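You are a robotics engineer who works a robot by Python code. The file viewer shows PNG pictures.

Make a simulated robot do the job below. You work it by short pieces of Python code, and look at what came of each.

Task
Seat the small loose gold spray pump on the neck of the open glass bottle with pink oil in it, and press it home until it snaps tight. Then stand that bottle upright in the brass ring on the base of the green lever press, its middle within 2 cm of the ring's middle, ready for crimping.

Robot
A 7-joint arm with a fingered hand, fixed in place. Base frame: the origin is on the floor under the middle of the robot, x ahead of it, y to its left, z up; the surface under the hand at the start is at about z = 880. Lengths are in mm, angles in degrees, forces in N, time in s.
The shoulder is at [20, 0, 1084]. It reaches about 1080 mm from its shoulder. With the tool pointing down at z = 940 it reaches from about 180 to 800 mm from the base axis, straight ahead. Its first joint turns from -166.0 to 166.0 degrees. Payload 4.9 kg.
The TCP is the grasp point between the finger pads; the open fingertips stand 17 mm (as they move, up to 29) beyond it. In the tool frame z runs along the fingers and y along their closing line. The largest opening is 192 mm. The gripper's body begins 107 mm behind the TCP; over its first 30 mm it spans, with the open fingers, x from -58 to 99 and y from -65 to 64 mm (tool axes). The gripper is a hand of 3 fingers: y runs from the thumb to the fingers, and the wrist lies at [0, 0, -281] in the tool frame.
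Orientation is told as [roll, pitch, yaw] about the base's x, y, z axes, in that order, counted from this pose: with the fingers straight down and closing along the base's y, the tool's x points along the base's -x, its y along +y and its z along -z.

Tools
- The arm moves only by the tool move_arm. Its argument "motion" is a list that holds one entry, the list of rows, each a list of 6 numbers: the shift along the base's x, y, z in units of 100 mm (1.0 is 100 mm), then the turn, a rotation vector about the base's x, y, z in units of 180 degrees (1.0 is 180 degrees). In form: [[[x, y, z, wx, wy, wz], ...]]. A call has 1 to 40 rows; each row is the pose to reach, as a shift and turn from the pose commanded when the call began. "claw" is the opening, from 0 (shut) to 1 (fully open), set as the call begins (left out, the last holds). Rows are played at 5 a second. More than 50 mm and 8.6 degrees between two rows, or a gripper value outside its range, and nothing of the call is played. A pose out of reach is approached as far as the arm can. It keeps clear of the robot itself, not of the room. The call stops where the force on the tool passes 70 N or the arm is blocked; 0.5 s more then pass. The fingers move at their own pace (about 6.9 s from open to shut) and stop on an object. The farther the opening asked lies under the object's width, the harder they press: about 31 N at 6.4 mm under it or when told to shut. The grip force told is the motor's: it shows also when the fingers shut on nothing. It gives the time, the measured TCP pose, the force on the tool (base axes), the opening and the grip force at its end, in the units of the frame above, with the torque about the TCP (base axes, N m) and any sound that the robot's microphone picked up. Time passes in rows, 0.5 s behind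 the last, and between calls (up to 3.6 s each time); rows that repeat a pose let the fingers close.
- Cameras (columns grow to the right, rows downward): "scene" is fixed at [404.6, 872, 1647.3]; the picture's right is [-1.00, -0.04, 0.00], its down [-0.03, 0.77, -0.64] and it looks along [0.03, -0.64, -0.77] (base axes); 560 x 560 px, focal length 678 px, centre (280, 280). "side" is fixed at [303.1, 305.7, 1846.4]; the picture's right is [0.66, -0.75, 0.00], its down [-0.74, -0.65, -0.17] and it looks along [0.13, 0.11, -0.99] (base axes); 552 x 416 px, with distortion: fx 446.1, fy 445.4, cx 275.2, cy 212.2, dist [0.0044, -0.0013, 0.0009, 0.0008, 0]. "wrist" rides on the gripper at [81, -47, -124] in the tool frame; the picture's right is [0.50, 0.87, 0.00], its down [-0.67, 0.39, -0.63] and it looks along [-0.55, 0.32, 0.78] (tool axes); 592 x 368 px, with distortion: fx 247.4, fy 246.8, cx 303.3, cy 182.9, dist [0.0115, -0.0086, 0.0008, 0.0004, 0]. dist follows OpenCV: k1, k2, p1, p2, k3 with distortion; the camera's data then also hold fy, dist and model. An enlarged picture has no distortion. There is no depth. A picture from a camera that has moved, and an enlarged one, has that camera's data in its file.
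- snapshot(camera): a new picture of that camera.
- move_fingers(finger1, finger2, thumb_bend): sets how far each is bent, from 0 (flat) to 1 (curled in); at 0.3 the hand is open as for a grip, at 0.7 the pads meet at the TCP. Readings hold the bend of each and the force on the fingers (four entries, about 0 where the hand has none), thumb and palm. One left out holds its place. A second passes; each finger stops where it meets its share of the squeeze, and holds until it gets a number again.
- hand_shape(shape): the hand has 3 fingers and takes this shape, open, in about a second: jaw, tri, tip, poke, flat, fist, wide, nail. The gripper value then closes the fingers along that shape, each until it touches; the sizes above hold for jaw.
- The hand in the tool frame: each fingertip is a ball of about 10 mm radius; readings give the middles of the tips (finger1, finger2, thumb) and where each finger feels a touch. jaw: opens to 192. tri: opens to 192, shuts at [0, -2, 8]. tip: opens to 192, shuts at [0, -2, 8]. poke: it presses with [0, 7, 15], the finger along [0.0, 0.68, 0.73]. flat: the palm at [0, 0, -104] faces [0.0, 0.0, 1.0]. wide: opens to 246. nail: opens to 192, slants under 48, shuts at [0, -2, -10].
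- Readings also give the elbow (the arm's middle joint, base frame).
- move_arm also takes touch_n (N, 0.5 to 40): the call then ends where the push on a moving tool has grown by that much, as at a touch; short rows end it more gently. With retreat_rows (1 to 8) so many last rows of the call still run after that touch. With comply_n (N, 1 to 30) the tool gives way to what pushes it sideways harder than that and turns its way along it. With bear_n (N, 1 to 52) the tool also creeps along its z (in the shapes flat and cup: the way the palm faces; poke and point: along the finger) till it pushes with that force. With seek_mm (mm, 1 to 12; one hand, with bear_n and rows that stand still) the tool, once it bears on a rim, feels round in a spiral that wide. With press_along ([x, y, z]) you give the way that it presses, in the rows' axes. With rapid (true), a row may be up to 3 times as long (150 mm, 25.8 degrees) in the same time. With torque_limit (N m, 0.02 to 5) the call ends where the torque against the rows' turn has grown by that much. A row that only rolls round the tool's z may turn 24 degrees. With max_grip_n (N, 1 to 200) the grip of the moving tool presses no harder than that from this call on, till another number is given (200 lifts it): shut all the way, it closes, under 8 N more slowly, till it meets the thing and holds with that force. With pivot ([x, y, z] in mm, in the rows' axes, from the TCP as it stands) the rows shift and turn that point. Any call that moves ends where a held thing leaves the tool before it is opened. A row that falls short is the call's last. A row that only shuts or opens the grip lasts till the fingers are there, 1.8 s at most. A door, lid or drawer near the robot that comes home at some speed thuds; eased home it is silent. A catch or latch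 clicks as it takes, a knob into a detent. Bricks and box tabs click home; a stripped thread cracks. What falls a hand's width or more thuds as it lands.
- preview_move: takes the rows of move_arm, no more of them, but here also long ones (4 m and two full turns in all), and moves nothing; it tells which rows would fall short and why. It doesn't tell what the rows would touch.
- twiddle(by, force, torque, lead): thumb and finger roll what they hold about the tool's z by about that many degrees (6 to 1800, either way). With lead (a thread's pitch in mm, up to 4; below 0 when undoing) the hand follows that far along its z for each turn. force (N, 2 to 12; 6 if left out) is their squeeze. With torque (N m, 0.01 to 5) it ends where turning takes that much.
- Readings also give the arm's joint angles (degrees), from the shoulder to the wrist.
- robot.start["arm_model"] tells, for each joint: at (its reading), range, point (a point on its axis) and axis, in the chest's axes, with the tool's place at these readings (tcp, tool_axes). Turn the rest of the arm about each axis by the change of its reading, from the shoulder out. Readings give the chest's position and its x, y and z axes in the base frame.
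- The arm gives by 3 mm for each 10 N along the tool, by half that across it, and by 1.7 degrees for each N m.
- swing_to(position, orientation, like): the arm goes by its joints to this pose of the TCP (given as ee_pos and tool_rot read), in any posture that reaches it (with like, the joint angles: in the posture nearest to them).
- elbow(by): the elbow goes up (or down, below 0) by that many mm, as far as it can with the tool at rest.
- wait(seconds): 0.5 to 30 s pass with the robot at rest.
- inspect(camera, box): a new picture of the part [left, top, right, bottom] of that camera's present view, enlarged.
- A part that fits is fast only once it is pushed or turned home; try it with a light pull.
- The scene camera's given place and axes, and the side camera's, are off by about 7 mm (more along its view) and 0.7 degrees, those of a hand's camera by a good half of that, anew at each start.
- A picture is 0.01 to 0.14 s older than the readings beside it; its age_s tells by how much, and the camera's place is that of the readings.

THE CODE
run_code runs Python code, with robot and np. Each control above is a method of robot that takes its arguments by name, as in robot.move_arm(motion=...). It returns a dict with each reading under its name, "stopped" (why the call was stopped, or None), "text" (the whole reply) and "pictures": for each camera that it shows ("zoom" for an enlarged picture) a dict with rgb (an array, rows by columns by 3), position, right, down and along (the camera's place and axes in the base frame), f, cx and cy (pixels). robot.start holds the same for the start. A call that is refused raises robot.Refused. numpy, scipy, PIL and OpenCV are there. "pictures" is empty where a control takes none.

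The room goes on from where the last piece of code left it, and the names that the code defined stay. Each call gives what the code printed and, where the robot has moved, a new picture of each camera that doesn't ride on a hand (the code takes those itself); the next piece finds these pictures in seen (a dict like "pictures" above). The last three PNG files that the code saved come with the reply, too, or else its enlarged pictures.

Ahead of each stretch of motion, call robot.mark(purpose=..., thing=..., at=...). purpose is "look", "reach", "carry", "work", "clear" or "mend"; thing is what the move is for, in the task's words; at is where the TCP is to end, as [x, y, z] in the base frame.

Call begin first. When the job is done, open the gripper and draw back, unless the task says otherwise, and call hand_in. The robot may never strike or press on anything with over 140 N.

Request:
begin()

```text
The code runs in /workdir/runs/start0.
time_s: 0.0
ee_pos: [444.3, 185.7, 1205.8]
tool_rot: [-0.1, 0.0, 0.0]
ft_force: [0.3, -1.1, 0.7]
ft_torque: [0.02, 0.01, -0.01]
opening: 192.0
finger_force: 0.1
shape: jaw
bend: [0.3, 0.3, 0.3]
finger forces: [0.0, 0.0, 0.1, 0.0, 0.1, 0.0]
fingertips: [[91.0, 53.5, 8.0], [-91.0, 53.4, 8.1], [-0.1, -105.9, 7.9]]
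joint angles: [-32.2, -1.4, 2.0, 89.1, 0.0, 90.3, -57.8]
elbow: [49.8, 21.3, 1444.8]
chest position: [0.5, 0.5, 1082.9]
chest axes: [[1.0, 0.0002, 0.0], [-0.0002, 1.0, -0.0001], [0.0, 0.0001, 1.0]]
at 0 s; pictures: scene, side
```

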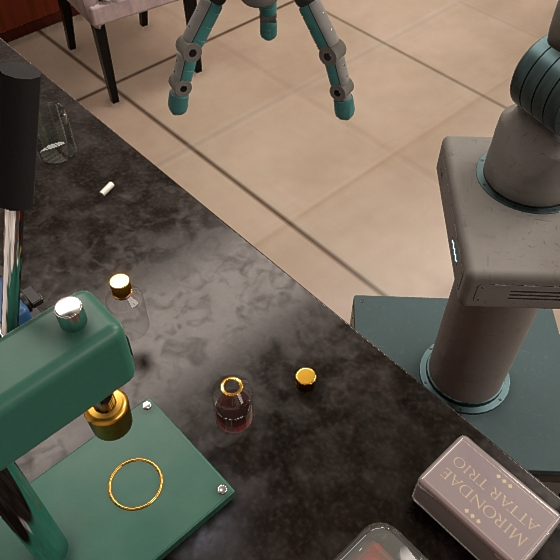

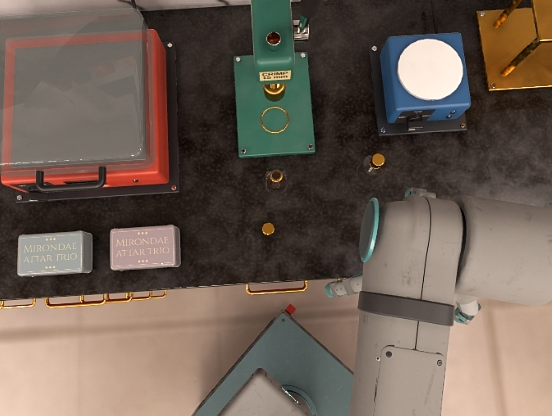

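```python
from PIL import Image
import cv2
print(robot.start.keys())
print(robot.start['arm_model'])
for k,v in robot.start['pictures'].items():
    print(k,{a:b for a,b in v.items() if a!='rgb'})
def save(p,name,scale=1):
    im=Image.fromarray(np.asarray(p['rgb']).astype(np.uint8))
    if scale!=1: im=im.resize((int(im.width*scale),int(im.height*scale)),Image.LANCZOS)
    im.save(name)
def zoom(cam,box,name=None):
    r=robot.inspect(camera=cam,box=box)
    p=r['pictures']['zoom']
    if name: save(p,name)
    print({a:b for a,b in p.items() if a!='rgb'},np.shape(p['rgb']))
    return p
z1=zoom('scene',[200,340,330,450],'z1.png')
z2=zoom('side',[235,160,315,245],'z2.png')
w=robot.snapshot(camera='wrist')['pictures']['wrist']; save(w,'w.png',2)
print({a:b for a,b in w.items() if a!='rgb'})
```

```text
dict_keys(['stopped', 'text', 'time_s', 'ee_pos', 'tool_rot', 'ft_force', 'ft_torque', 'opening', 'finger_force', 'shape', 'bend', 'finger forces', 'fingertips', 'joint angles', 'elbow', 'chest position', 'chest axes', 'pictures', 'arm_model'])
{'at': [-32.17, -1.43, 2.03, 89.09, 0.0, 90.31, -57.84], 'range': [[-164.0, 164.0], [-84.0, 118.0], [-26.0, 95.0], [2.0, 147.0], [-164.0, 164.0], [-115.0, 115.0], [-172.0, 172.0]], 'point': [[20.0, -0.1, -173.2], [20.0, -0.1, 0.2], [16.1, -2.5, 181.0], [51.2, 19.6, 361.5], [165.1, 91.3, 401.9], [443.9, 186.1, 403.4], [443.9, 186.1, 333.4]], 'axis': [[0.0, 0.0001, -1.0], [-0.5325, 0.8464, 0.0], [-0.5325, 0.8464, 0.0], [-0.5325, 0.8464, 0.0], [0.8464, 0.5325, 0.0055], [-0.5325, 0.8464, 0.0], [0.0, 0.0, -1.0]], 'slides': [False, False, False, False, False, False, False], 'tcp': [443.9, 186.1, 122.3], 'tool_axes': [[-1.0, -0.0002, 0.0], [-0.0002, 1.0, 0.0], [0.0, 0.0, -1.0]]}
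scene {'position': array([ 404.6,  872. , 1647.3]), 'right': array([-0.9991, -0.0425,  0.    ]), 'down': array([-0.0327,  0.7691, -0.6383]), 'along': array([ 0.0271, -0.6377, -0.7698]), 'f': 677.9, 'cx': 280.0, 'cy': 280.0, 'age_s': 0.047}
wrist {'position': array([ 363.4,  139.6, 1328.9]), 'right': array([-5.007e-01,  8.655e-01, -8.000e-04]), 'down': array([0.6705, 0.3885, 0.6321]), 'along': array([ 0.5474,  0.316 , -0.7749]), 'f': 247.4, 'cx': 303.3, 'cy': 182.9, 'fy': 246.8, 'dist': array([ 0.0115, -0.0086,  0.0008,  0.0004,  0.    ]), 'model': 'radial', 'age_s': 0.04}
side {'position': array([ 303.1,  305.7, 1846.4]), 'right': array([ 0.6643, -0.7475,  0.    ]), 'down': array([-0.7366, -0.6546, -0.1702]), 'along': array([ 0.1272,  0.1131, -0.9854]), 'f': 446.1, 'cx': 275.2, 'cy': 212.2, 'fy': 445.4, 'dist': array([ 0.0044, -0.0013,  0.0009,  0.0008,  0.    ]), 'model': 'radial', 'age_s': 0.031}
{'position': array([ 404.6,  872. , 1647.3]), 'right': array([-0.9991, -0.0425,  0.    ]), 'down': array([-0.0327,  0.7691, -0.6383]), 'along': array([ 0.0271, -0.6377, -0.7698]), 'f': 2920.2, 'cx': 344.6, 'cy': -215.4, 'age_s': 0.047} (560, 560, 3)
{'position': array([ 303.1,  305.7, 1846.4]), 'right': array([ 0.6643, -0.7475,  0.    ]), 'down': array([-0.7366, -0.6546, -0.1702]), 'along': array([ 0.1272,  0.1131, -0.9854]), 'f': 2185.2, 'cx': 277.1, 'cy': 256.1, 'age_s': 0.031} (417, 552, 3)
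{'position': array([ 363.4,  139.6, 1328.9]), 'right': array([-5.007e-01,  8.655e-01, -8.000e-04]), 'down': array([0.6705, 0.3885, 0.6321]), 'along': array([ 0.5474,  0.316 , -0.7749]), 'f': 247.4, 'cx': 303.3, 'cy': 182.9, 'fy': 246.8, 'dist': array([ 0.0115, -0.0086,  0.0008,  0.0004,  0.    ]), 'model': 'radial', 'age_s': 0.04}
at 0 s; pictures: z1.png, z2.png, w.png
```

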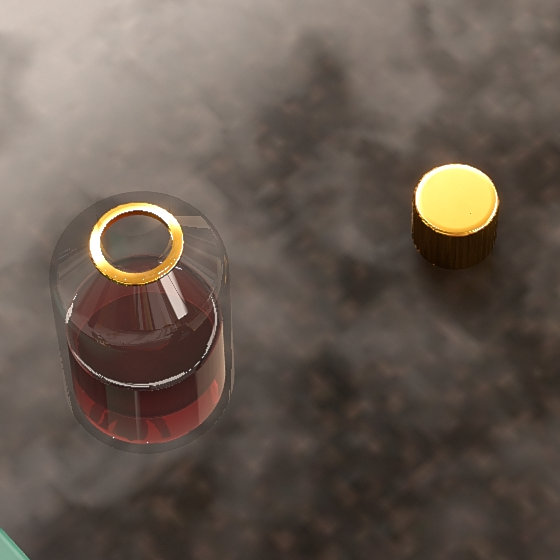

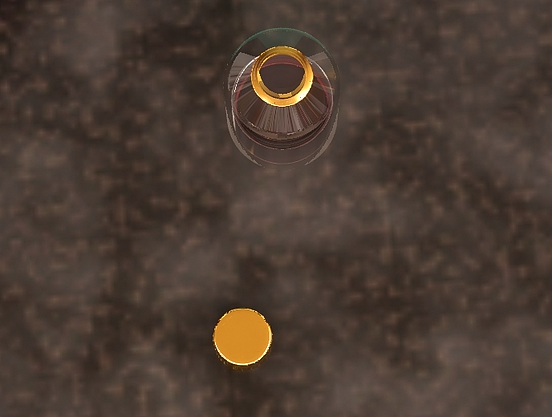

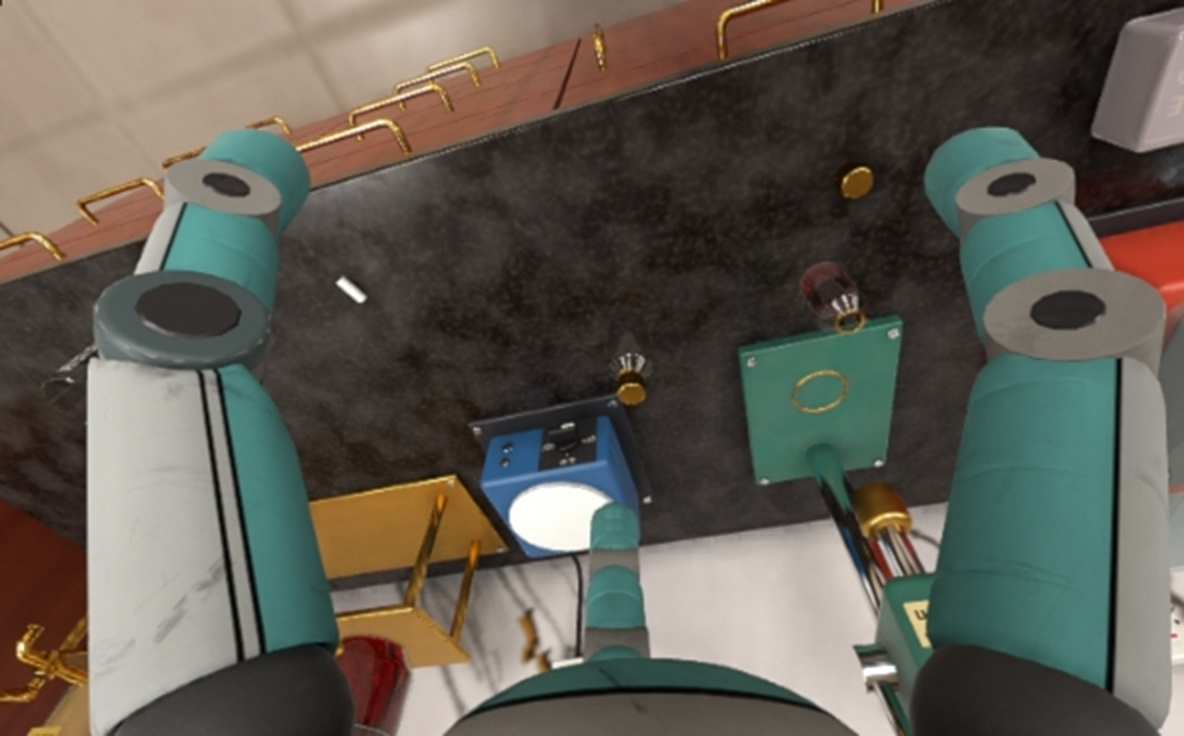

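```python
z3=zoom('scene',[0,270,290,560],'z3.png')
z4=zoom('side',[190,0,360,200],'z4.png')
z5=zoom('wrist',[340,60,520,368],'z5.png')
```

```text
{'position': array([ 404.6,  872. , 1647.3]), 'right': array([-0.9991, -0.0425,  0.    ]), 'down': array([-0.0327,  0.7691, -0.6383]), 'along': array([ 0.0271, -0.6377, -0.7698]), 'f': 1309.1, 'cx': 540.7, 'cy': 19.3, 'age_s': 0.047} (560, 560, 3)
{'position': array([ 303.1,  305.7, 1846.4]), 'right': array([ 0.6643, -0.7475,  0.    ]), 'down': array([-0.7366, -0.6546, -0.1702]), 'along': array([ 0.1272,  0.1131, -0.9854]), 'f': 928.6, 'cx': 276.5, 'cy': 442.5, 'age_s': 0.031} (417, 552, 3)
{'position': array([ 363.4,  139.6, 1328.9]), 'right': array([-5.007e-01,  8.655e-01, -8.000e-04]), 'down': array([0.6705, 0.3885, 0.6321]), 'along': array([ 0.5474,  0.316 , -0.7749]), 'f': 299.8, 'cx': 218.0, 'cy': 149.0, 'age_s': 0.04} (373, 592, 3)
at 0 s; pictures: z3.png, z4.png, z5.png
```

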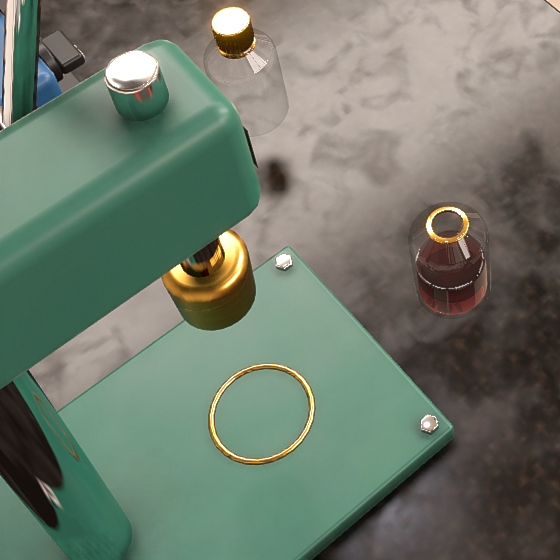

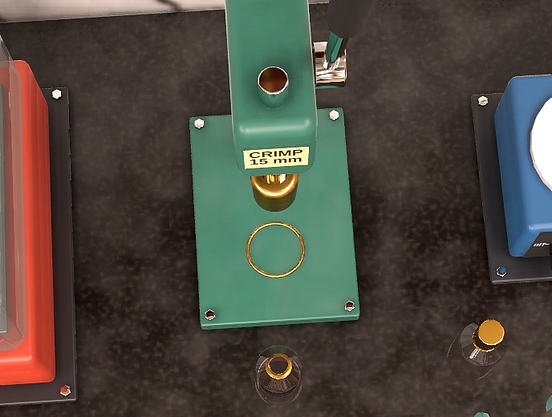

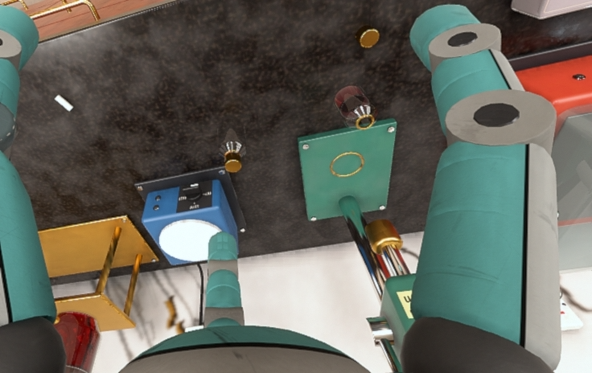

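```python
from scipy.spatial.transform import Rotation as Rot
from scipy.optimize import least_squares
np.set_printoptions(precision=2,suppress=True,linewidth=150)
def Kof(p): return np.array([[p['f'],0,p['cx']],[0,p.get('fy',p['f']),p['cy']],[0,0,1.]])
def Rof(p):
    R=np.array([p['right'],p['down'],p['along']],float)
    u,s,vt=np.linalg.svd(R); return u@vt
def ray(p,uv):
    d=np.array(p.get('dist',np.zeros(5)),float)
    n=cv2.undistortPoints(np.array([[uv]],float),Kof(p),d)[0,0]
    v=Rof(p).T@np.array([n[0],n[1],1.]); return np.array(p['position'],float),v/np.linalg.norm(v)
def proj(p,X):
    X=np.atleast_2d(X).astype(float)
    c=(X-p['position'])@Rof(p).T
    d=np.array(p.get('dist',np.zeros(5)),float)
    return cv2.projectPoints(c,np.zeros(3),np.zeros(3),Kof(p),d)[0][:,0]
def tri(obs):
    A=np.zeros((3,3));b=np.zeros(3);rs=[ray(p,uv) for p,uv in obs]
    for o,v in rs:
        M=np.eye(3)-np.outer(v,v);A+=M;b+=M@o
    X=np.linalg.solve(A,b)
    return X,np.array([np.linalg.norm(np.cross(X-o,v)) for o,v in rs])
def onz(p,uv,z):
    o,v=ray(p,uv);return o+v*(z-o[2])/v[2]
S=robot.start['pictures']['scene'];D=robot.start['pictures']['side']
print('pump top',tri([(z1,(456,198)),(z2,(242.5,336))]),tri([(z1,(456,198)),(z2,(242.5,336)),(w,(428.5,91.5))]))
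print('neck top',tri([(z1,(136.5,241)),(z2,(282,73))]),tri([(z1,(136.5,241)),(z2,(282,73)),(w,(424.7,160.5))]))
print('ring',tri([(z3,(262,413.5)),(z4,(275.5,249.5))]),tri([(z3,(262,413.5)),(z4,(275.5,249.5)),(w,(410,195.5))]))
print('boltR',tri([(z3,(284,260)),(z4,(350,305)),(w,(375.5,181))]))
print('boltL',tri([(z3,(430,423)),(z4,(210,314)),(w,(447,166.5))]))
print('cornerL',tri([(z3,(454,428)),(z4,(201,324)),(w,(451,160.5))]))
print('ram top',tri([(z3,(132,70)),(z4,(272.5,79))]))
print('other bottle',tri([(z3,(231,21)),(z4,(491,331)),(w,(315.5,196.5))]))
z6=zoom('wrist',[385,70,465,180],'z6.png')
z7=zoom('wrist',[360,150,500,330],'z7.png')
z8=zoom('scene',[280,350,330,400],'z8.png')
```

```text
pump top (array([390.36, 403.32, 887.17]), array([0.44, 0.44])) (array([388.15, 404.13, 889.39]), array([2.71, 1.86, 4.31]))
neck top (array([479.17, 459.22, 949.55]), array([0.22, 0.22])) (array([477.18, 459.73, 950.09]), array([2.14, 1.76, 3.84]))
ring (array([585.97, 558.16, 886.75]), array([0.43, 0.43])) (array([583.9 , 558.88, 888.25]), array([2.1 , 1.62, 3.43]))
boltR (array([588.63, 456.41, 891.22]), array([0.9 , 1.88, 2.77]))
boltL (array([481.47, 561.83, 892.08]), array([2.43, 2.01, 4.27]))
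cornerL (array([467.71, 562.3 , 886.52]), array([2.1 , 1.92, 4.02]))
ram top (array([ 582.58,  557.23, 1226.36]), array([0.89, 0.89]))
other bottle (array([635.75, 323.05, 971.57]), array([0.48, 1.84, 1.79]))
{'position': array([ 363.4,  139.6, 1328.9]), 'right': array([-0.5 ,  0.87, -0.  ]), 'down': array([0.67, 0.39, 0.63]), 'along': array([ 0.55,  0.32, -0.77]), 'f': 838.8, 'cx': -115.3, 'cy': 383.1, 'age_s': 0.04} (373, 592, 3)
{'position': array([ 363.4,  139.6, 1328.9]), 'right': array([-0.5 ,  0.87, -0.  ]), 'down': array([0.67, 0.39, 0.63]), 'along': array([ 0.55,  0.32, -0.77]), 'f': 513.9, 'cx': 33.8, 'cy': 68.4, 'age_s': 0.04} (373, 592, 3)
{'position': array([ 404.6,  872. , 1647.3]), 'right': array([-1.  , -0.04,  0.  ]), 'down': array([-0.03,  0.77, -0.64]), 'along': array([ 0.03, -0.64, -0.77]), 'f': 7592.5, 'cx': 0.0, 'cy': -784.0, 'age_s': 0.047} (560, 560, 3)
at 0 s; pictures: z6.png, z7.png, z8.png
```

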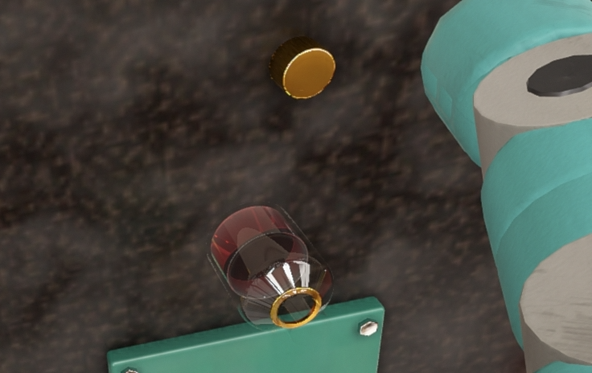

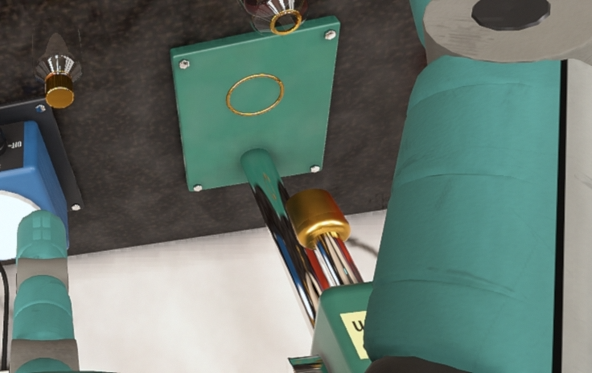

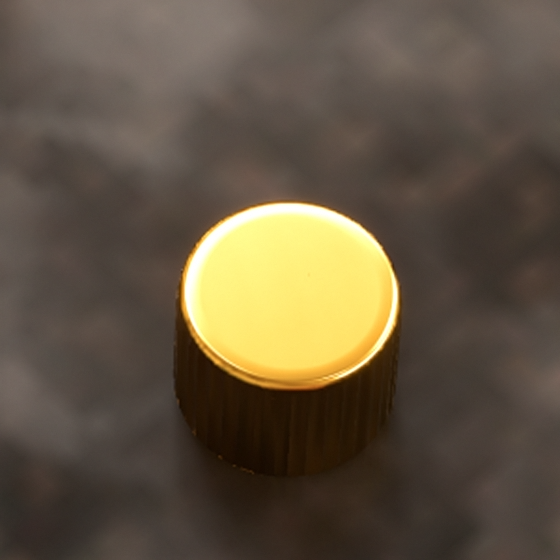

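```python
R0=np.array([[-1,0,0],[0,1,0],[0,0,-1.]])
def toolR(rpy): return Rot.from_euler('xyz',rpy,degrees=True).as_matrix()@R0
def tipsW(r): return np.array(r['ee_pos'])+np.array(r['fingertips'])@toolR(r['tool_rot']).T
st=robot.start
T0=tipsW(st);print(T0)
def overlay(p,pts,name,scale=2,rad=None,lines=None):
    im=cv2.resize(np.ascontiguousarray(p['rgb']).astype(np.uint8),None,fx=scale,fy=scale,interpolation=cv2.INTER_CUBIC)
    if pts is not None and len(pts):
      for X in np.atleast_2d(pts):
        u=proj(p,X)[0]*scale-0.5
        cv2.drawMarker(im,(int(round(u[0])),int(round(u[1]))),(255,0,0),cv2.MARKER_CROSS,10,1)
        if rad: cv2.circle(im,(int(round(u[0])),int(round(u[1]))),int(rad*p['f']*scale/np.dot(X-p['position'],p['along'])),(255,255,0),1)
    for L in (lines or []):
        u=proj(p,L)*scale-0.5
        cv2.polylines(im,[np.round(u*16).astype(np.int32)],False,(0,255,255),1,cv2.LINE_AA,4)
    Image.fromarray(im).save(name)
f1=zoom('scene',[160,0,370,130]);overlay(f1,T0,'f1.png',2,10)
f2=zoom('side',[310,170,500,340]);overlay(f2,T0,'f2.png',2,10)
overlay(w,T0,'f3.png',2,10)
```

```text
[[ 353.3   239.19 1197.71]
 [ 535.3   239.09 1197.61]
 [ 444.4    79.79 1198.08]]
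{'position': array([ 404.6,  872. , 1647.3]), 'right': array([-1.  , -0.04,  0.  ]), 'down': array([-0.03,  0.77, -0.64]), 'along': array([ 0.03, -0.64, -0.77]), 'f': 1807.7, 'cx': 320.0, 'cy': 746.7, 'age_s': 0.047} (560, 560, 3)
{'position': array([ 303.1,  305.7, 1846.4]), 'right': array([ 0.66, -0.75,  0.  ]), 'down': array([-0.74, -0.65, -0.17]), 'along': array([ 0.13,  0.11, -0.99]), 'f': 1094.2, 'cx': -41.9, 'cy': 103.6, 'age_s': 0.031} (417, 552, 3)
at 0 s; pictures: f1.png, f2.png, f3.png
```

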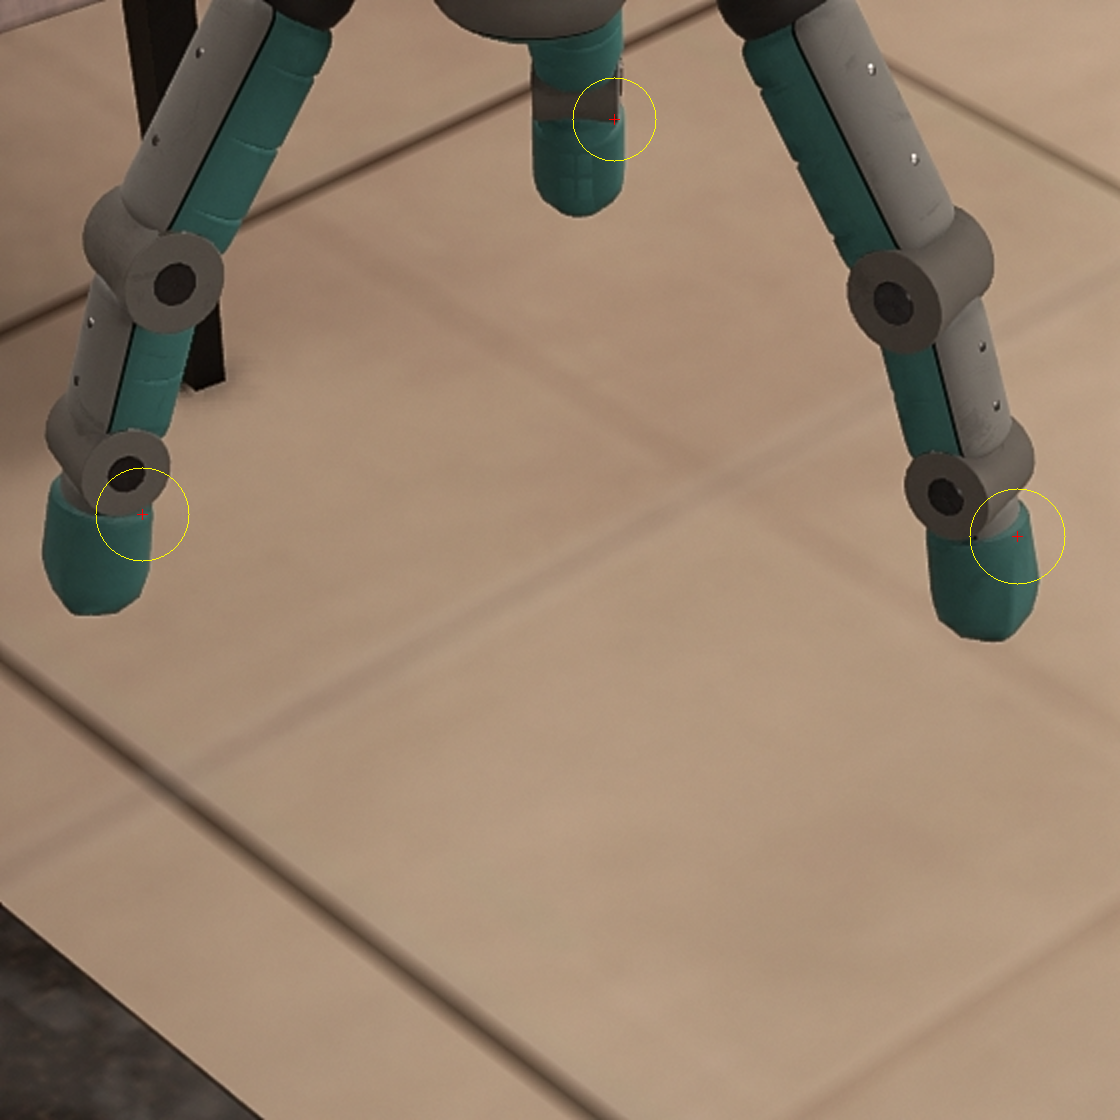

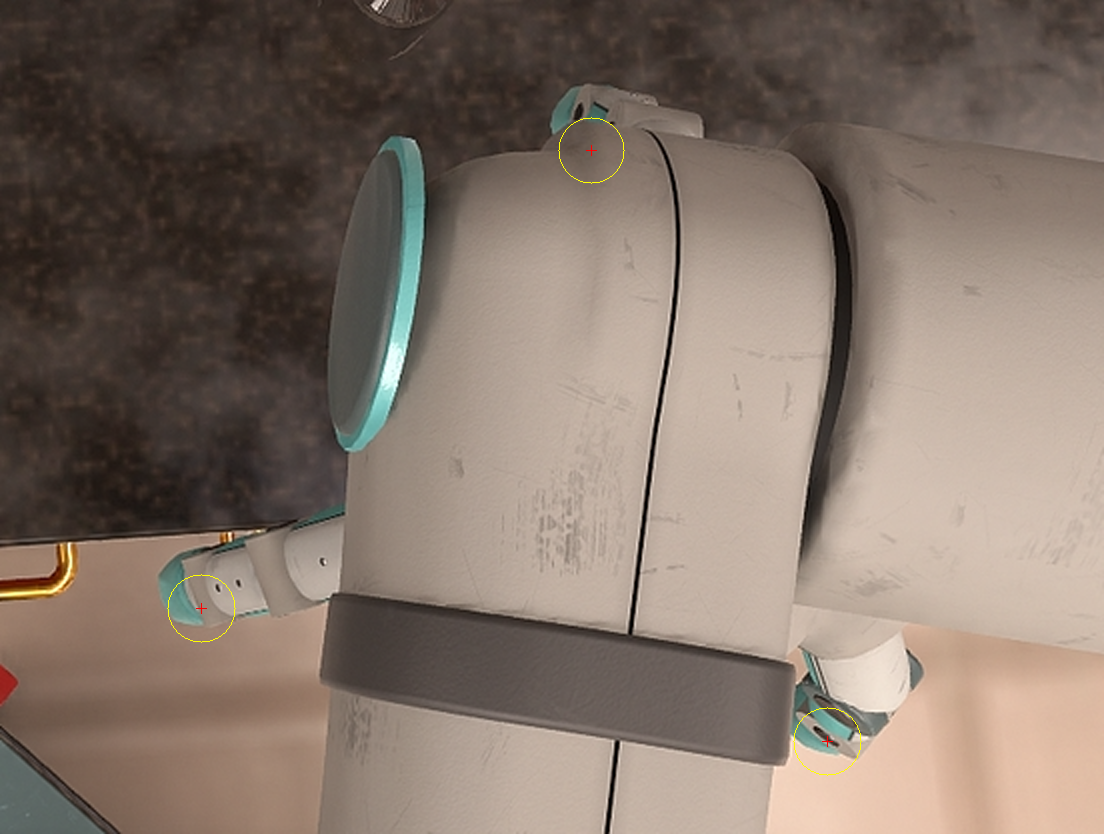

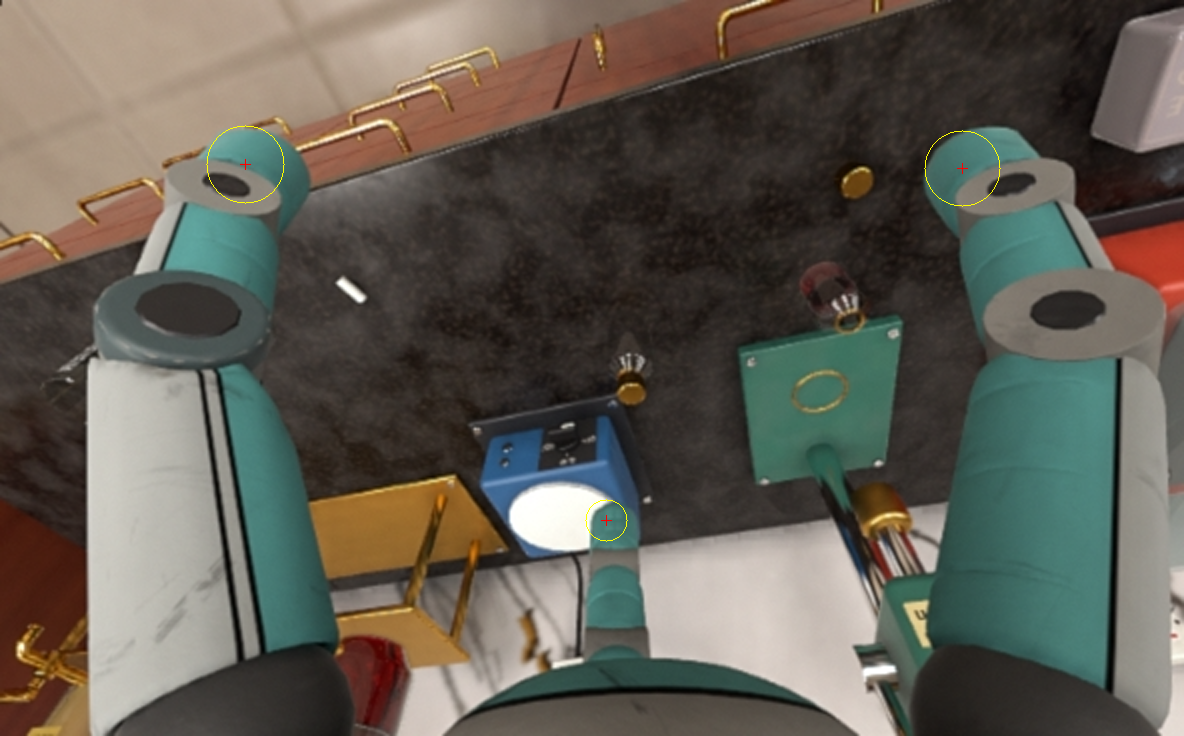

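```python
def zq(cam,box):
    p=robot.inspect(camera=cam,box=[float(b) for b in box])['pictures']['zoom'];p['cam']=cam;return p
for p,c in [(S,'scene'),(D,'side'),(w,'wrist'),(z1,'scene'),(z2,'side'),(z3,'scene'),(z4,'side'),(z5,'wrist'),(z6,'wrist'),(z7,'wrist'),(z8,'scene'),(f1,'scene'),(f2,'side')]: p['cam']=c
a1=zq('side',[220,45,330,165]);save(a1,'a1.png',2)
a2=zq('scene',[75,375,245,545]);save(a2,'a2.png',2)
a3=zq('wrist',[345,148,490,248]);save(a3,'a3.png',2)
```

```text
at 0 s; pictures: a1.png, a2.png, a3.png
```

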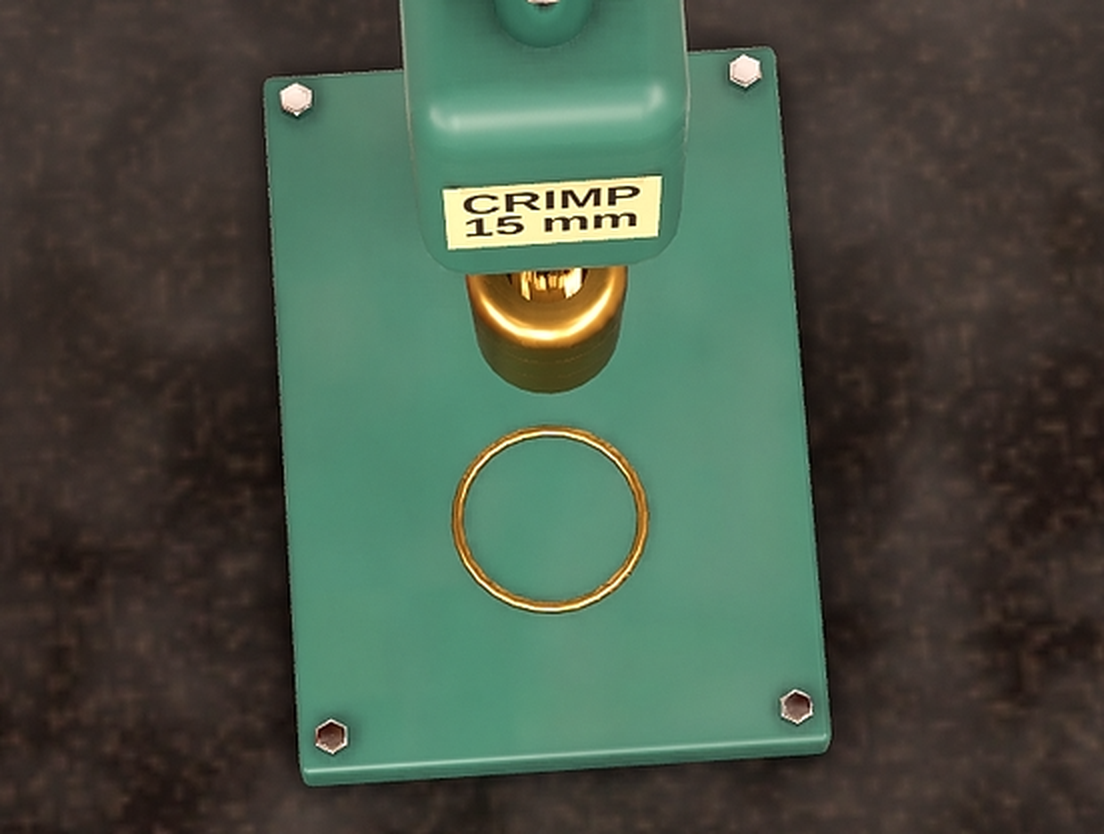

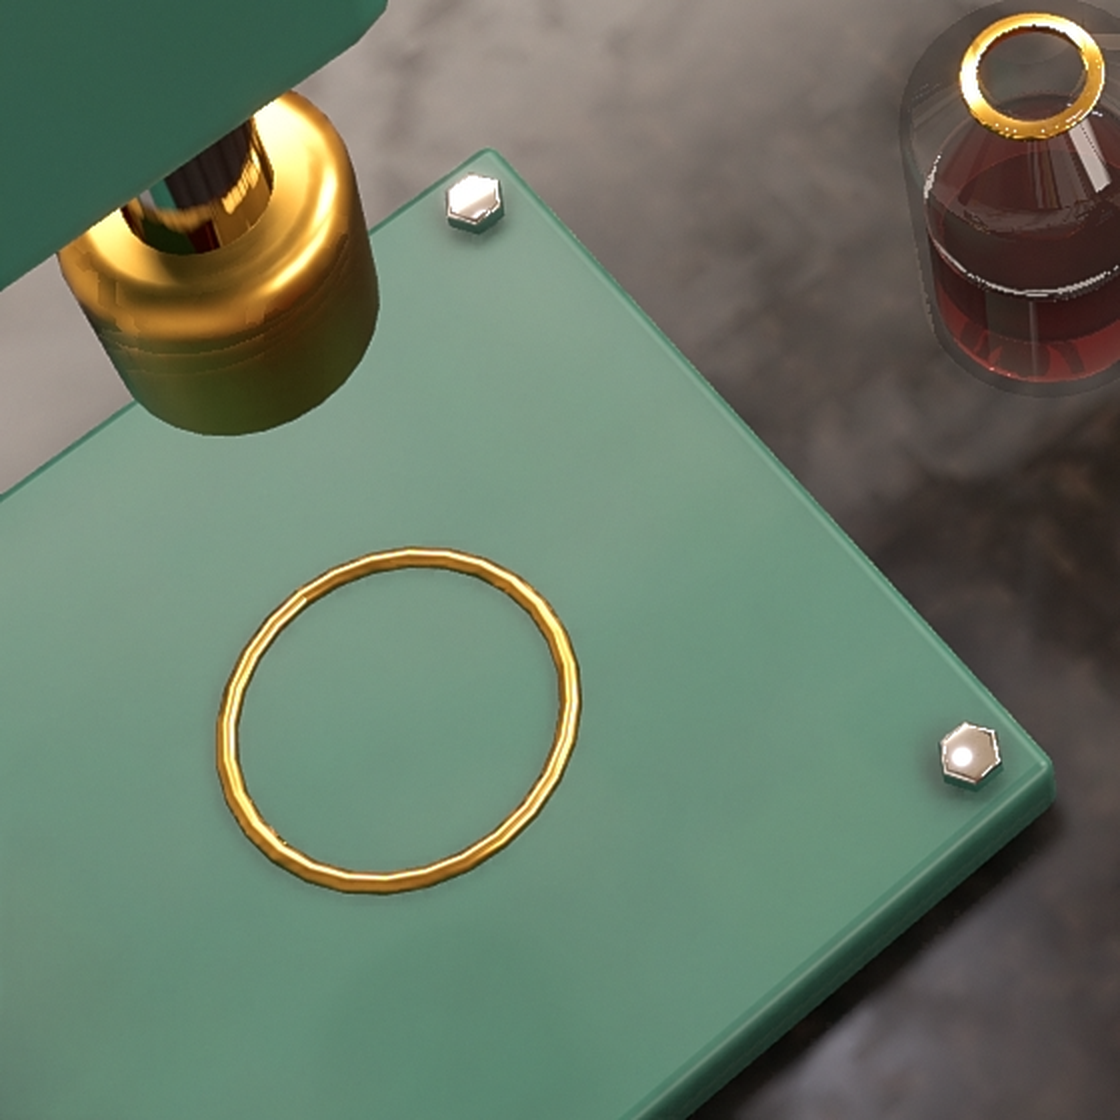

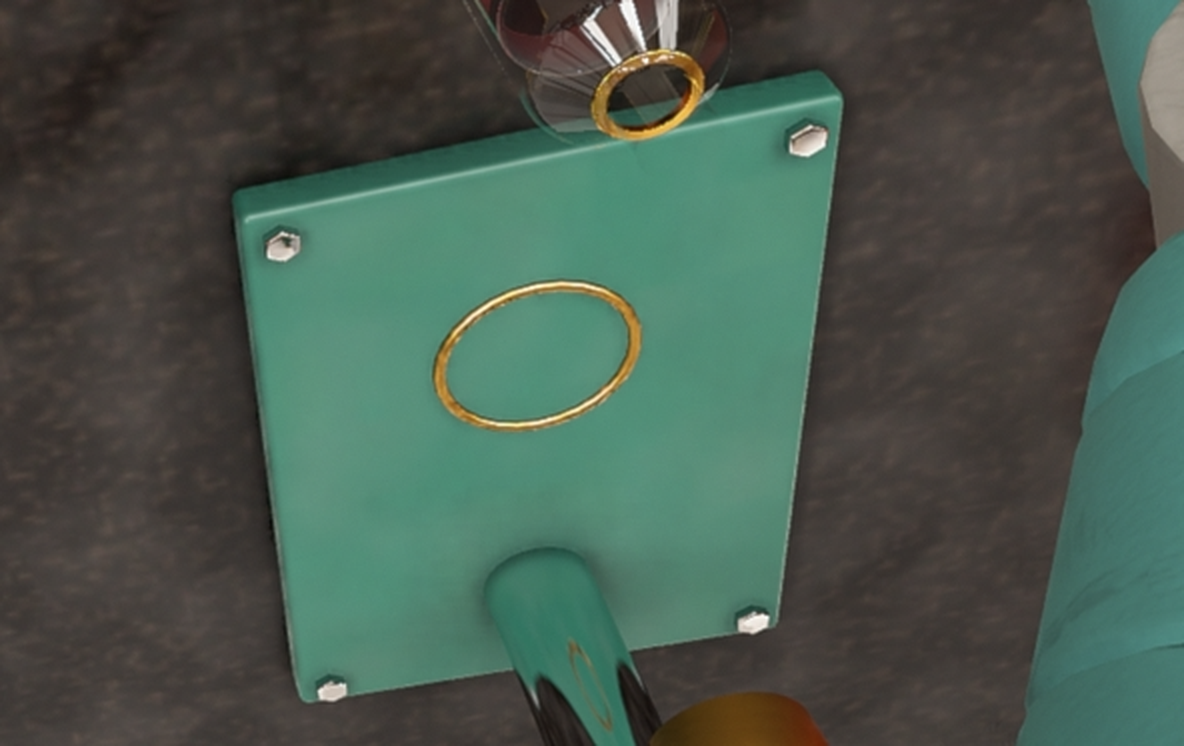

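```python
b1=zq('wrist',[150,120,340,238]);save(b1,'b1.png',2)
b2=zq('scene',[10,170,180,340]);save(b2,'b2.png',2)
b3=zq('wrist',[380,230,520,368]);save(b3,'b3.png',2)
```

```text
at 0 s; pictures: b1.png, b2.png, b3.png
```

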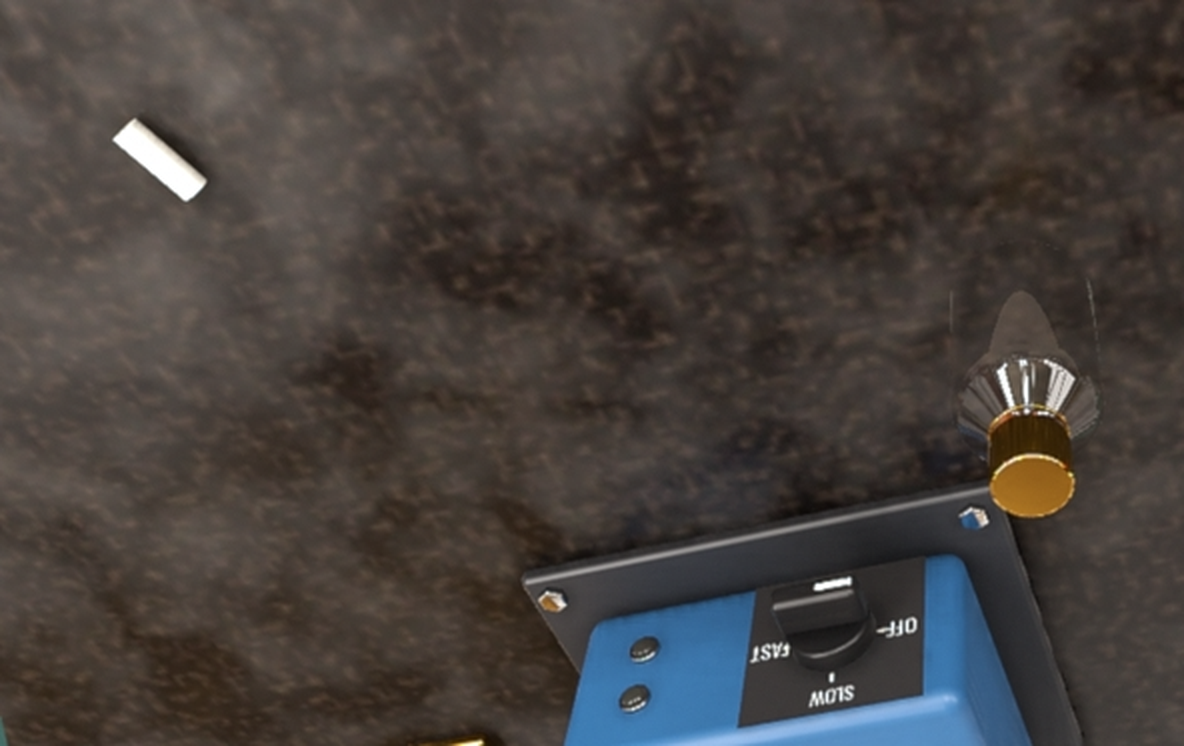

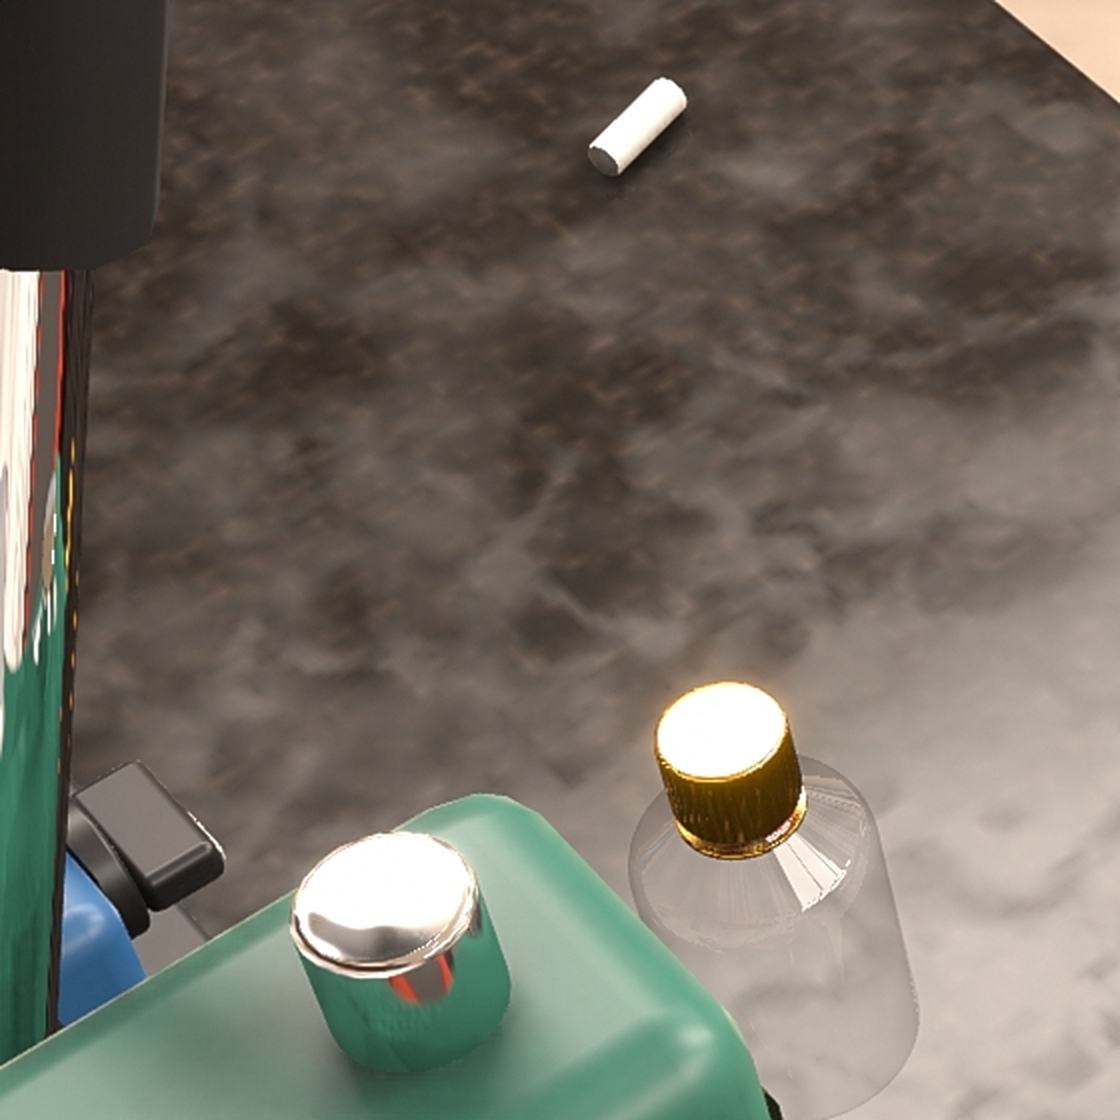

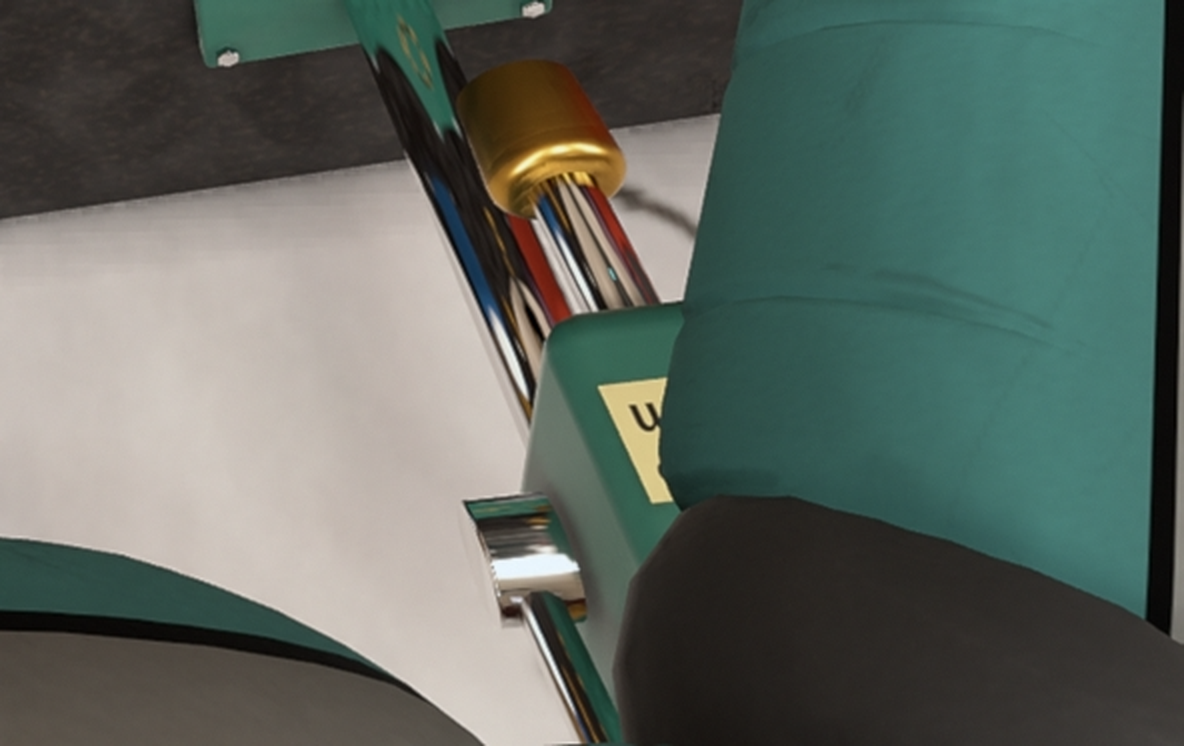

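```python
OBS=[]  # (name, picture, uv, sigma px)
def ob(n,p,u,v,sc=2,s=1.0): OBS.append((n,p,np.array([u,v],float)/sc,s))
ob('pump',z8,290,295,1,2);ob('pump',z2,242.5,336,1,.7);ob('pump',z6,309,73,1,.7)
ob('neck',a2,1032,73,2,1.5);ob('neck',z2,282,73,1,1);ob('neck',a3,649,97,2,1)
ob('ring',a1,550.5,519.5);ob('ring',a2,399,719);ob('ring',a3,537.5,357)
ob('bR',a1,796,704.5);ob('bR',a2,473,198);ob('bR',a3,282,248)
ob('bL',a1,331,735);ob('bL',a2,970,753);ob('bL',a3,808.5,141.5)
ob('bRb',a1,745,69);ob('bRb',a3,332,691)
ob('bLb',a1,296,97);ob('bLb',a3,753.5,623)
ob('bar',b1,160,160);ob('bar',b2,637,127)
ob('cap2',b1,1033,486);ob('cap2',b2,722,730);ob('cap2',z4,491,331,1,.7)
ob('ramtop',b2,386,901,2,2);ob('ramtop',z4,272.5,79,1,1)
ob('lab1',a1,658.5,236);ob('lab1',b3,598,386)
ob('lab2',a1,662,176);ob('lab2',b3,651,503)
ob('hp1',z4,501,271,1,.7);ob('hp1',b1,974,519)
FIX={'t0a':T0[0],'t0b':T0[1],'t0c':T0[2]}
ob('t0a',f1,984,590,2,4);ob('t0b',f1,97,566,2,4);ob('t0c',f1,579,174,2,4)
ob('t0a',f2,192,587,2,4);ob('t0b',f2,584,121,2,4);ob('t0c',f2,828,718,2,4)
ob('t0a',w,261,172,2,4);ob('t0b',w,614.5,523,2,2);ob('t0c',w,261,172,2,4)
OBS[-3]=('t0a',w,np.array([973,170])/2,4)
CAL={'scene':np.zeros(6),'side':np.zeros(6),'wrist':np.zeros(6)}
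def corr(p,c=None):
    c=CAL[p['cam']] if c is None else c
    R=Rof(p);q=dict(p)
    q['position']=np.array(p['position'])+R.T@c[:3]
    R2=Rot.from_rotvec(np.radians(c[3:])).as_matrix()@R
    q['right'],q['down'],q['along']=R2
    return q
PRI={'scene':[5,5,8,.6,.6,.6],'side':[5,5,8,.6,.6,.6],'wrist':[3,3,4,.35,.35,.35]}
def extra(P):
    return [(P['bR'][2]-P['bL'][2])/.2,(P['bR'][2]-P['bRb'][2])/.2,(P['bL'][2]-P['bLb'][2])/.2,
            (P['ramtop'][0]-P['ring'][0])/.5,(P['ramtop'][1]-P['ring'][1])/.5,(P['bar'][2]-884)/6,(P['pump'][2]-P['bar'][2]-15)/2]
def BA(verbose=True):
    global P
    names=sorted({o[0] for o in OBS if o[0] not in FIX})
    X0=[tri([(corr(p),uv) for n,p,uv,s in OBS if n==m])[0] for m in names]
    cams=list(CAL)
    def unpack(x):
        C={c:x[6*i:6*i+6] for i,c in enumerate(cams)}
        Q={n:x[18+3*i:21+3*i] for i,n in enumerate(names)};Q.update(FIX);return C,Q
    def res(x):
        C,Q=unpack(x);r=[]
        for n,p,uv,s in OBS: r+=list((proj(corr(p,C[p['cam']]),Q[n])[0]-uv)/s)
        for c in cams: r+=list(C[c]/PRI[c])
        return np.array(r+extra(Q))
    x0=np.concatenate([CAL[c] for c in cams]+X0)
    s=least_squares(res,x0,loss='soft_l1',f_scale=2,x_scale='jac')
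    C,P=unpack(s.x);CAL.update(C)
    sd=np.sqrt(np.diag(np.linalg.inv(s.jac.T@s.jac)))
    if verbose:
        for i,c in enumerate(cams): print(c,C[c],sd[6*i:6*i+6])
        for i,n in enumerate(names): print(n,P[n],sd[18+3*i:21+3*i])
        r=res(s.x)
        print('rms',np.sqrt(np.mean(r**2)),[(o[0],o[1]['cam'],r[2*i:2*i+2].round(1)) for i,o in enumerate(OBS) if np.abs(r[2*i:2*i+2]).max()>1.8])
BA()
```

```text
scene [ 3.68 -3.94  3.61 -0.57 -0.3   0.09] [2.77 2.63 4.08 0.15 0.17 0.19]
side [ 3.91  1.83  1.25  0.41  0.17 -0.48] [2.07 2.73 3.43 0.19 0.14 0.22]
wrist [-2.59 -0.44 -0.7  -0.22  0.07 -0.17] [1.12 1.1  1.11 0.17 0.19 0.18]
bL [476.36 551.08 899.95] [1.63 2.15 2.51]
bLb [630.36 704.6  899.95] [2.47 3.13 2.52]
bR [580.76 446.41 899.98] [1.61 1.78 2.5 ]
bRb [734.55 600.03 899.98] [2.58 2.75 2.51]
bar [717.79  39.4  886.04] [2.19 2.05 2.66]
cap2 [625.92 314.73 982.08] [1.5  1.37 1.96]
hp1 [718.69 349.77 892.84] [2.47 1.93 3.34]
lab1 [ 572.44  507.08 1155.44] [1.65 2.04 1.64]
lab2 [ 572.57  507.12 1185.14] [1.64 2.04 1.56]
neck [471.46 450.27 958.97] [1.32 1.69 2.1 ]
pump [382.93 395.8  899.93] [1.2  1.52 2.29]
ramtop [ 577.08  547.47 1228.65] [1.76 2.12 1.82]
ring [577.13 547.52 896.2 ] [1.79 2.15 2.64]
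rms 0.3756887145409936 []
at 0 s; pictures: none, as the robot has not moved
```

```python
def circ(c,r,z=None,n=48):
    t=np.linspace(0,2*np.pi,n+1);return np.c_[c[0]+r*np.cos(t),c[1]+r*np.sin(t),np.full(n+1,c[2] if z is None else z)]
U=(P['bLb']-P['bL'])+(P['bRb']-P['bR']);U/=np.linalg.norm(U);V=np.cross([0,0,1],U);print(U,np.degrees(np.arctan2(U[1],U[0])))
def pl(X): d=X-P['ring'];return np.array([d@U,d@V,X[2]])
for n in P: print(n,pl(P[n]))
def pw(u,v,z): X=P['ring']+u*U+v*V;X[2]=z;return X
def box(u0,u1,v0,v1,z0,z1):
    L=[np.array([pw(u,v,z) for u,v in [(u0,v0),(u1,v0),(u1,v1),(u0,v1),(u0,v0)]]) for z in (z0,z1)]
    return L+[np.array([pw(u,v,z0),pw(u,v,z1)]) for u in (u0,u1) for v in (v0,v1)]
def model():
    return [circ(P['pump'],13),circ(P['pump'],13,880.5),circ(P['neck'],13),circ(P['neck'],24,880.5),circ(P['neck'],24,942),circ(P['ring'],31),circ(P['ring'],21,1030),circ(P['ring'],21,1060)]+box(-31.5,170,-35,35,1135,1205)
overlay(corr(z1),None,'o1.png',2,lines=model())
overlay(corr(z3),None,'o2.png',2,lines=model())
overlay(corr(z7),None,'o3.png',2,lines=model())
```

```text
[ 0.71  0.71 -0.  ] 44.94002613605668
bL [-68.82  73.7  899.95]
bLb [148.64  73.59 899.95]
bR [-68.85 -74.13 899.98]
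bRb [148.53 -74.02 899.98]
bar [-259.35 -459.03  886.04]
cap2 [-129.9  -199.24  982.08]
hp1 [ -39.48 -239.97  892.84]
lab1 [ -31.89  -25.32 1155.44]
lab2 [ -31.76  -25.38 1185.14]
neck [-143.49    5.8   958.97]
pump [-244.63   29.78  899.93]
ramtop [  -0.07   -0.   1228.65]
ring [  0.    0.  896.2]
t0a [-376.24  -60.15 1197.71]
t0b [-247.48 -188.78 1197.61]
t0c [-424.35 -237.33 1198.08]
at 0 s; pictures: o1.png, o2.png, o3.png
```

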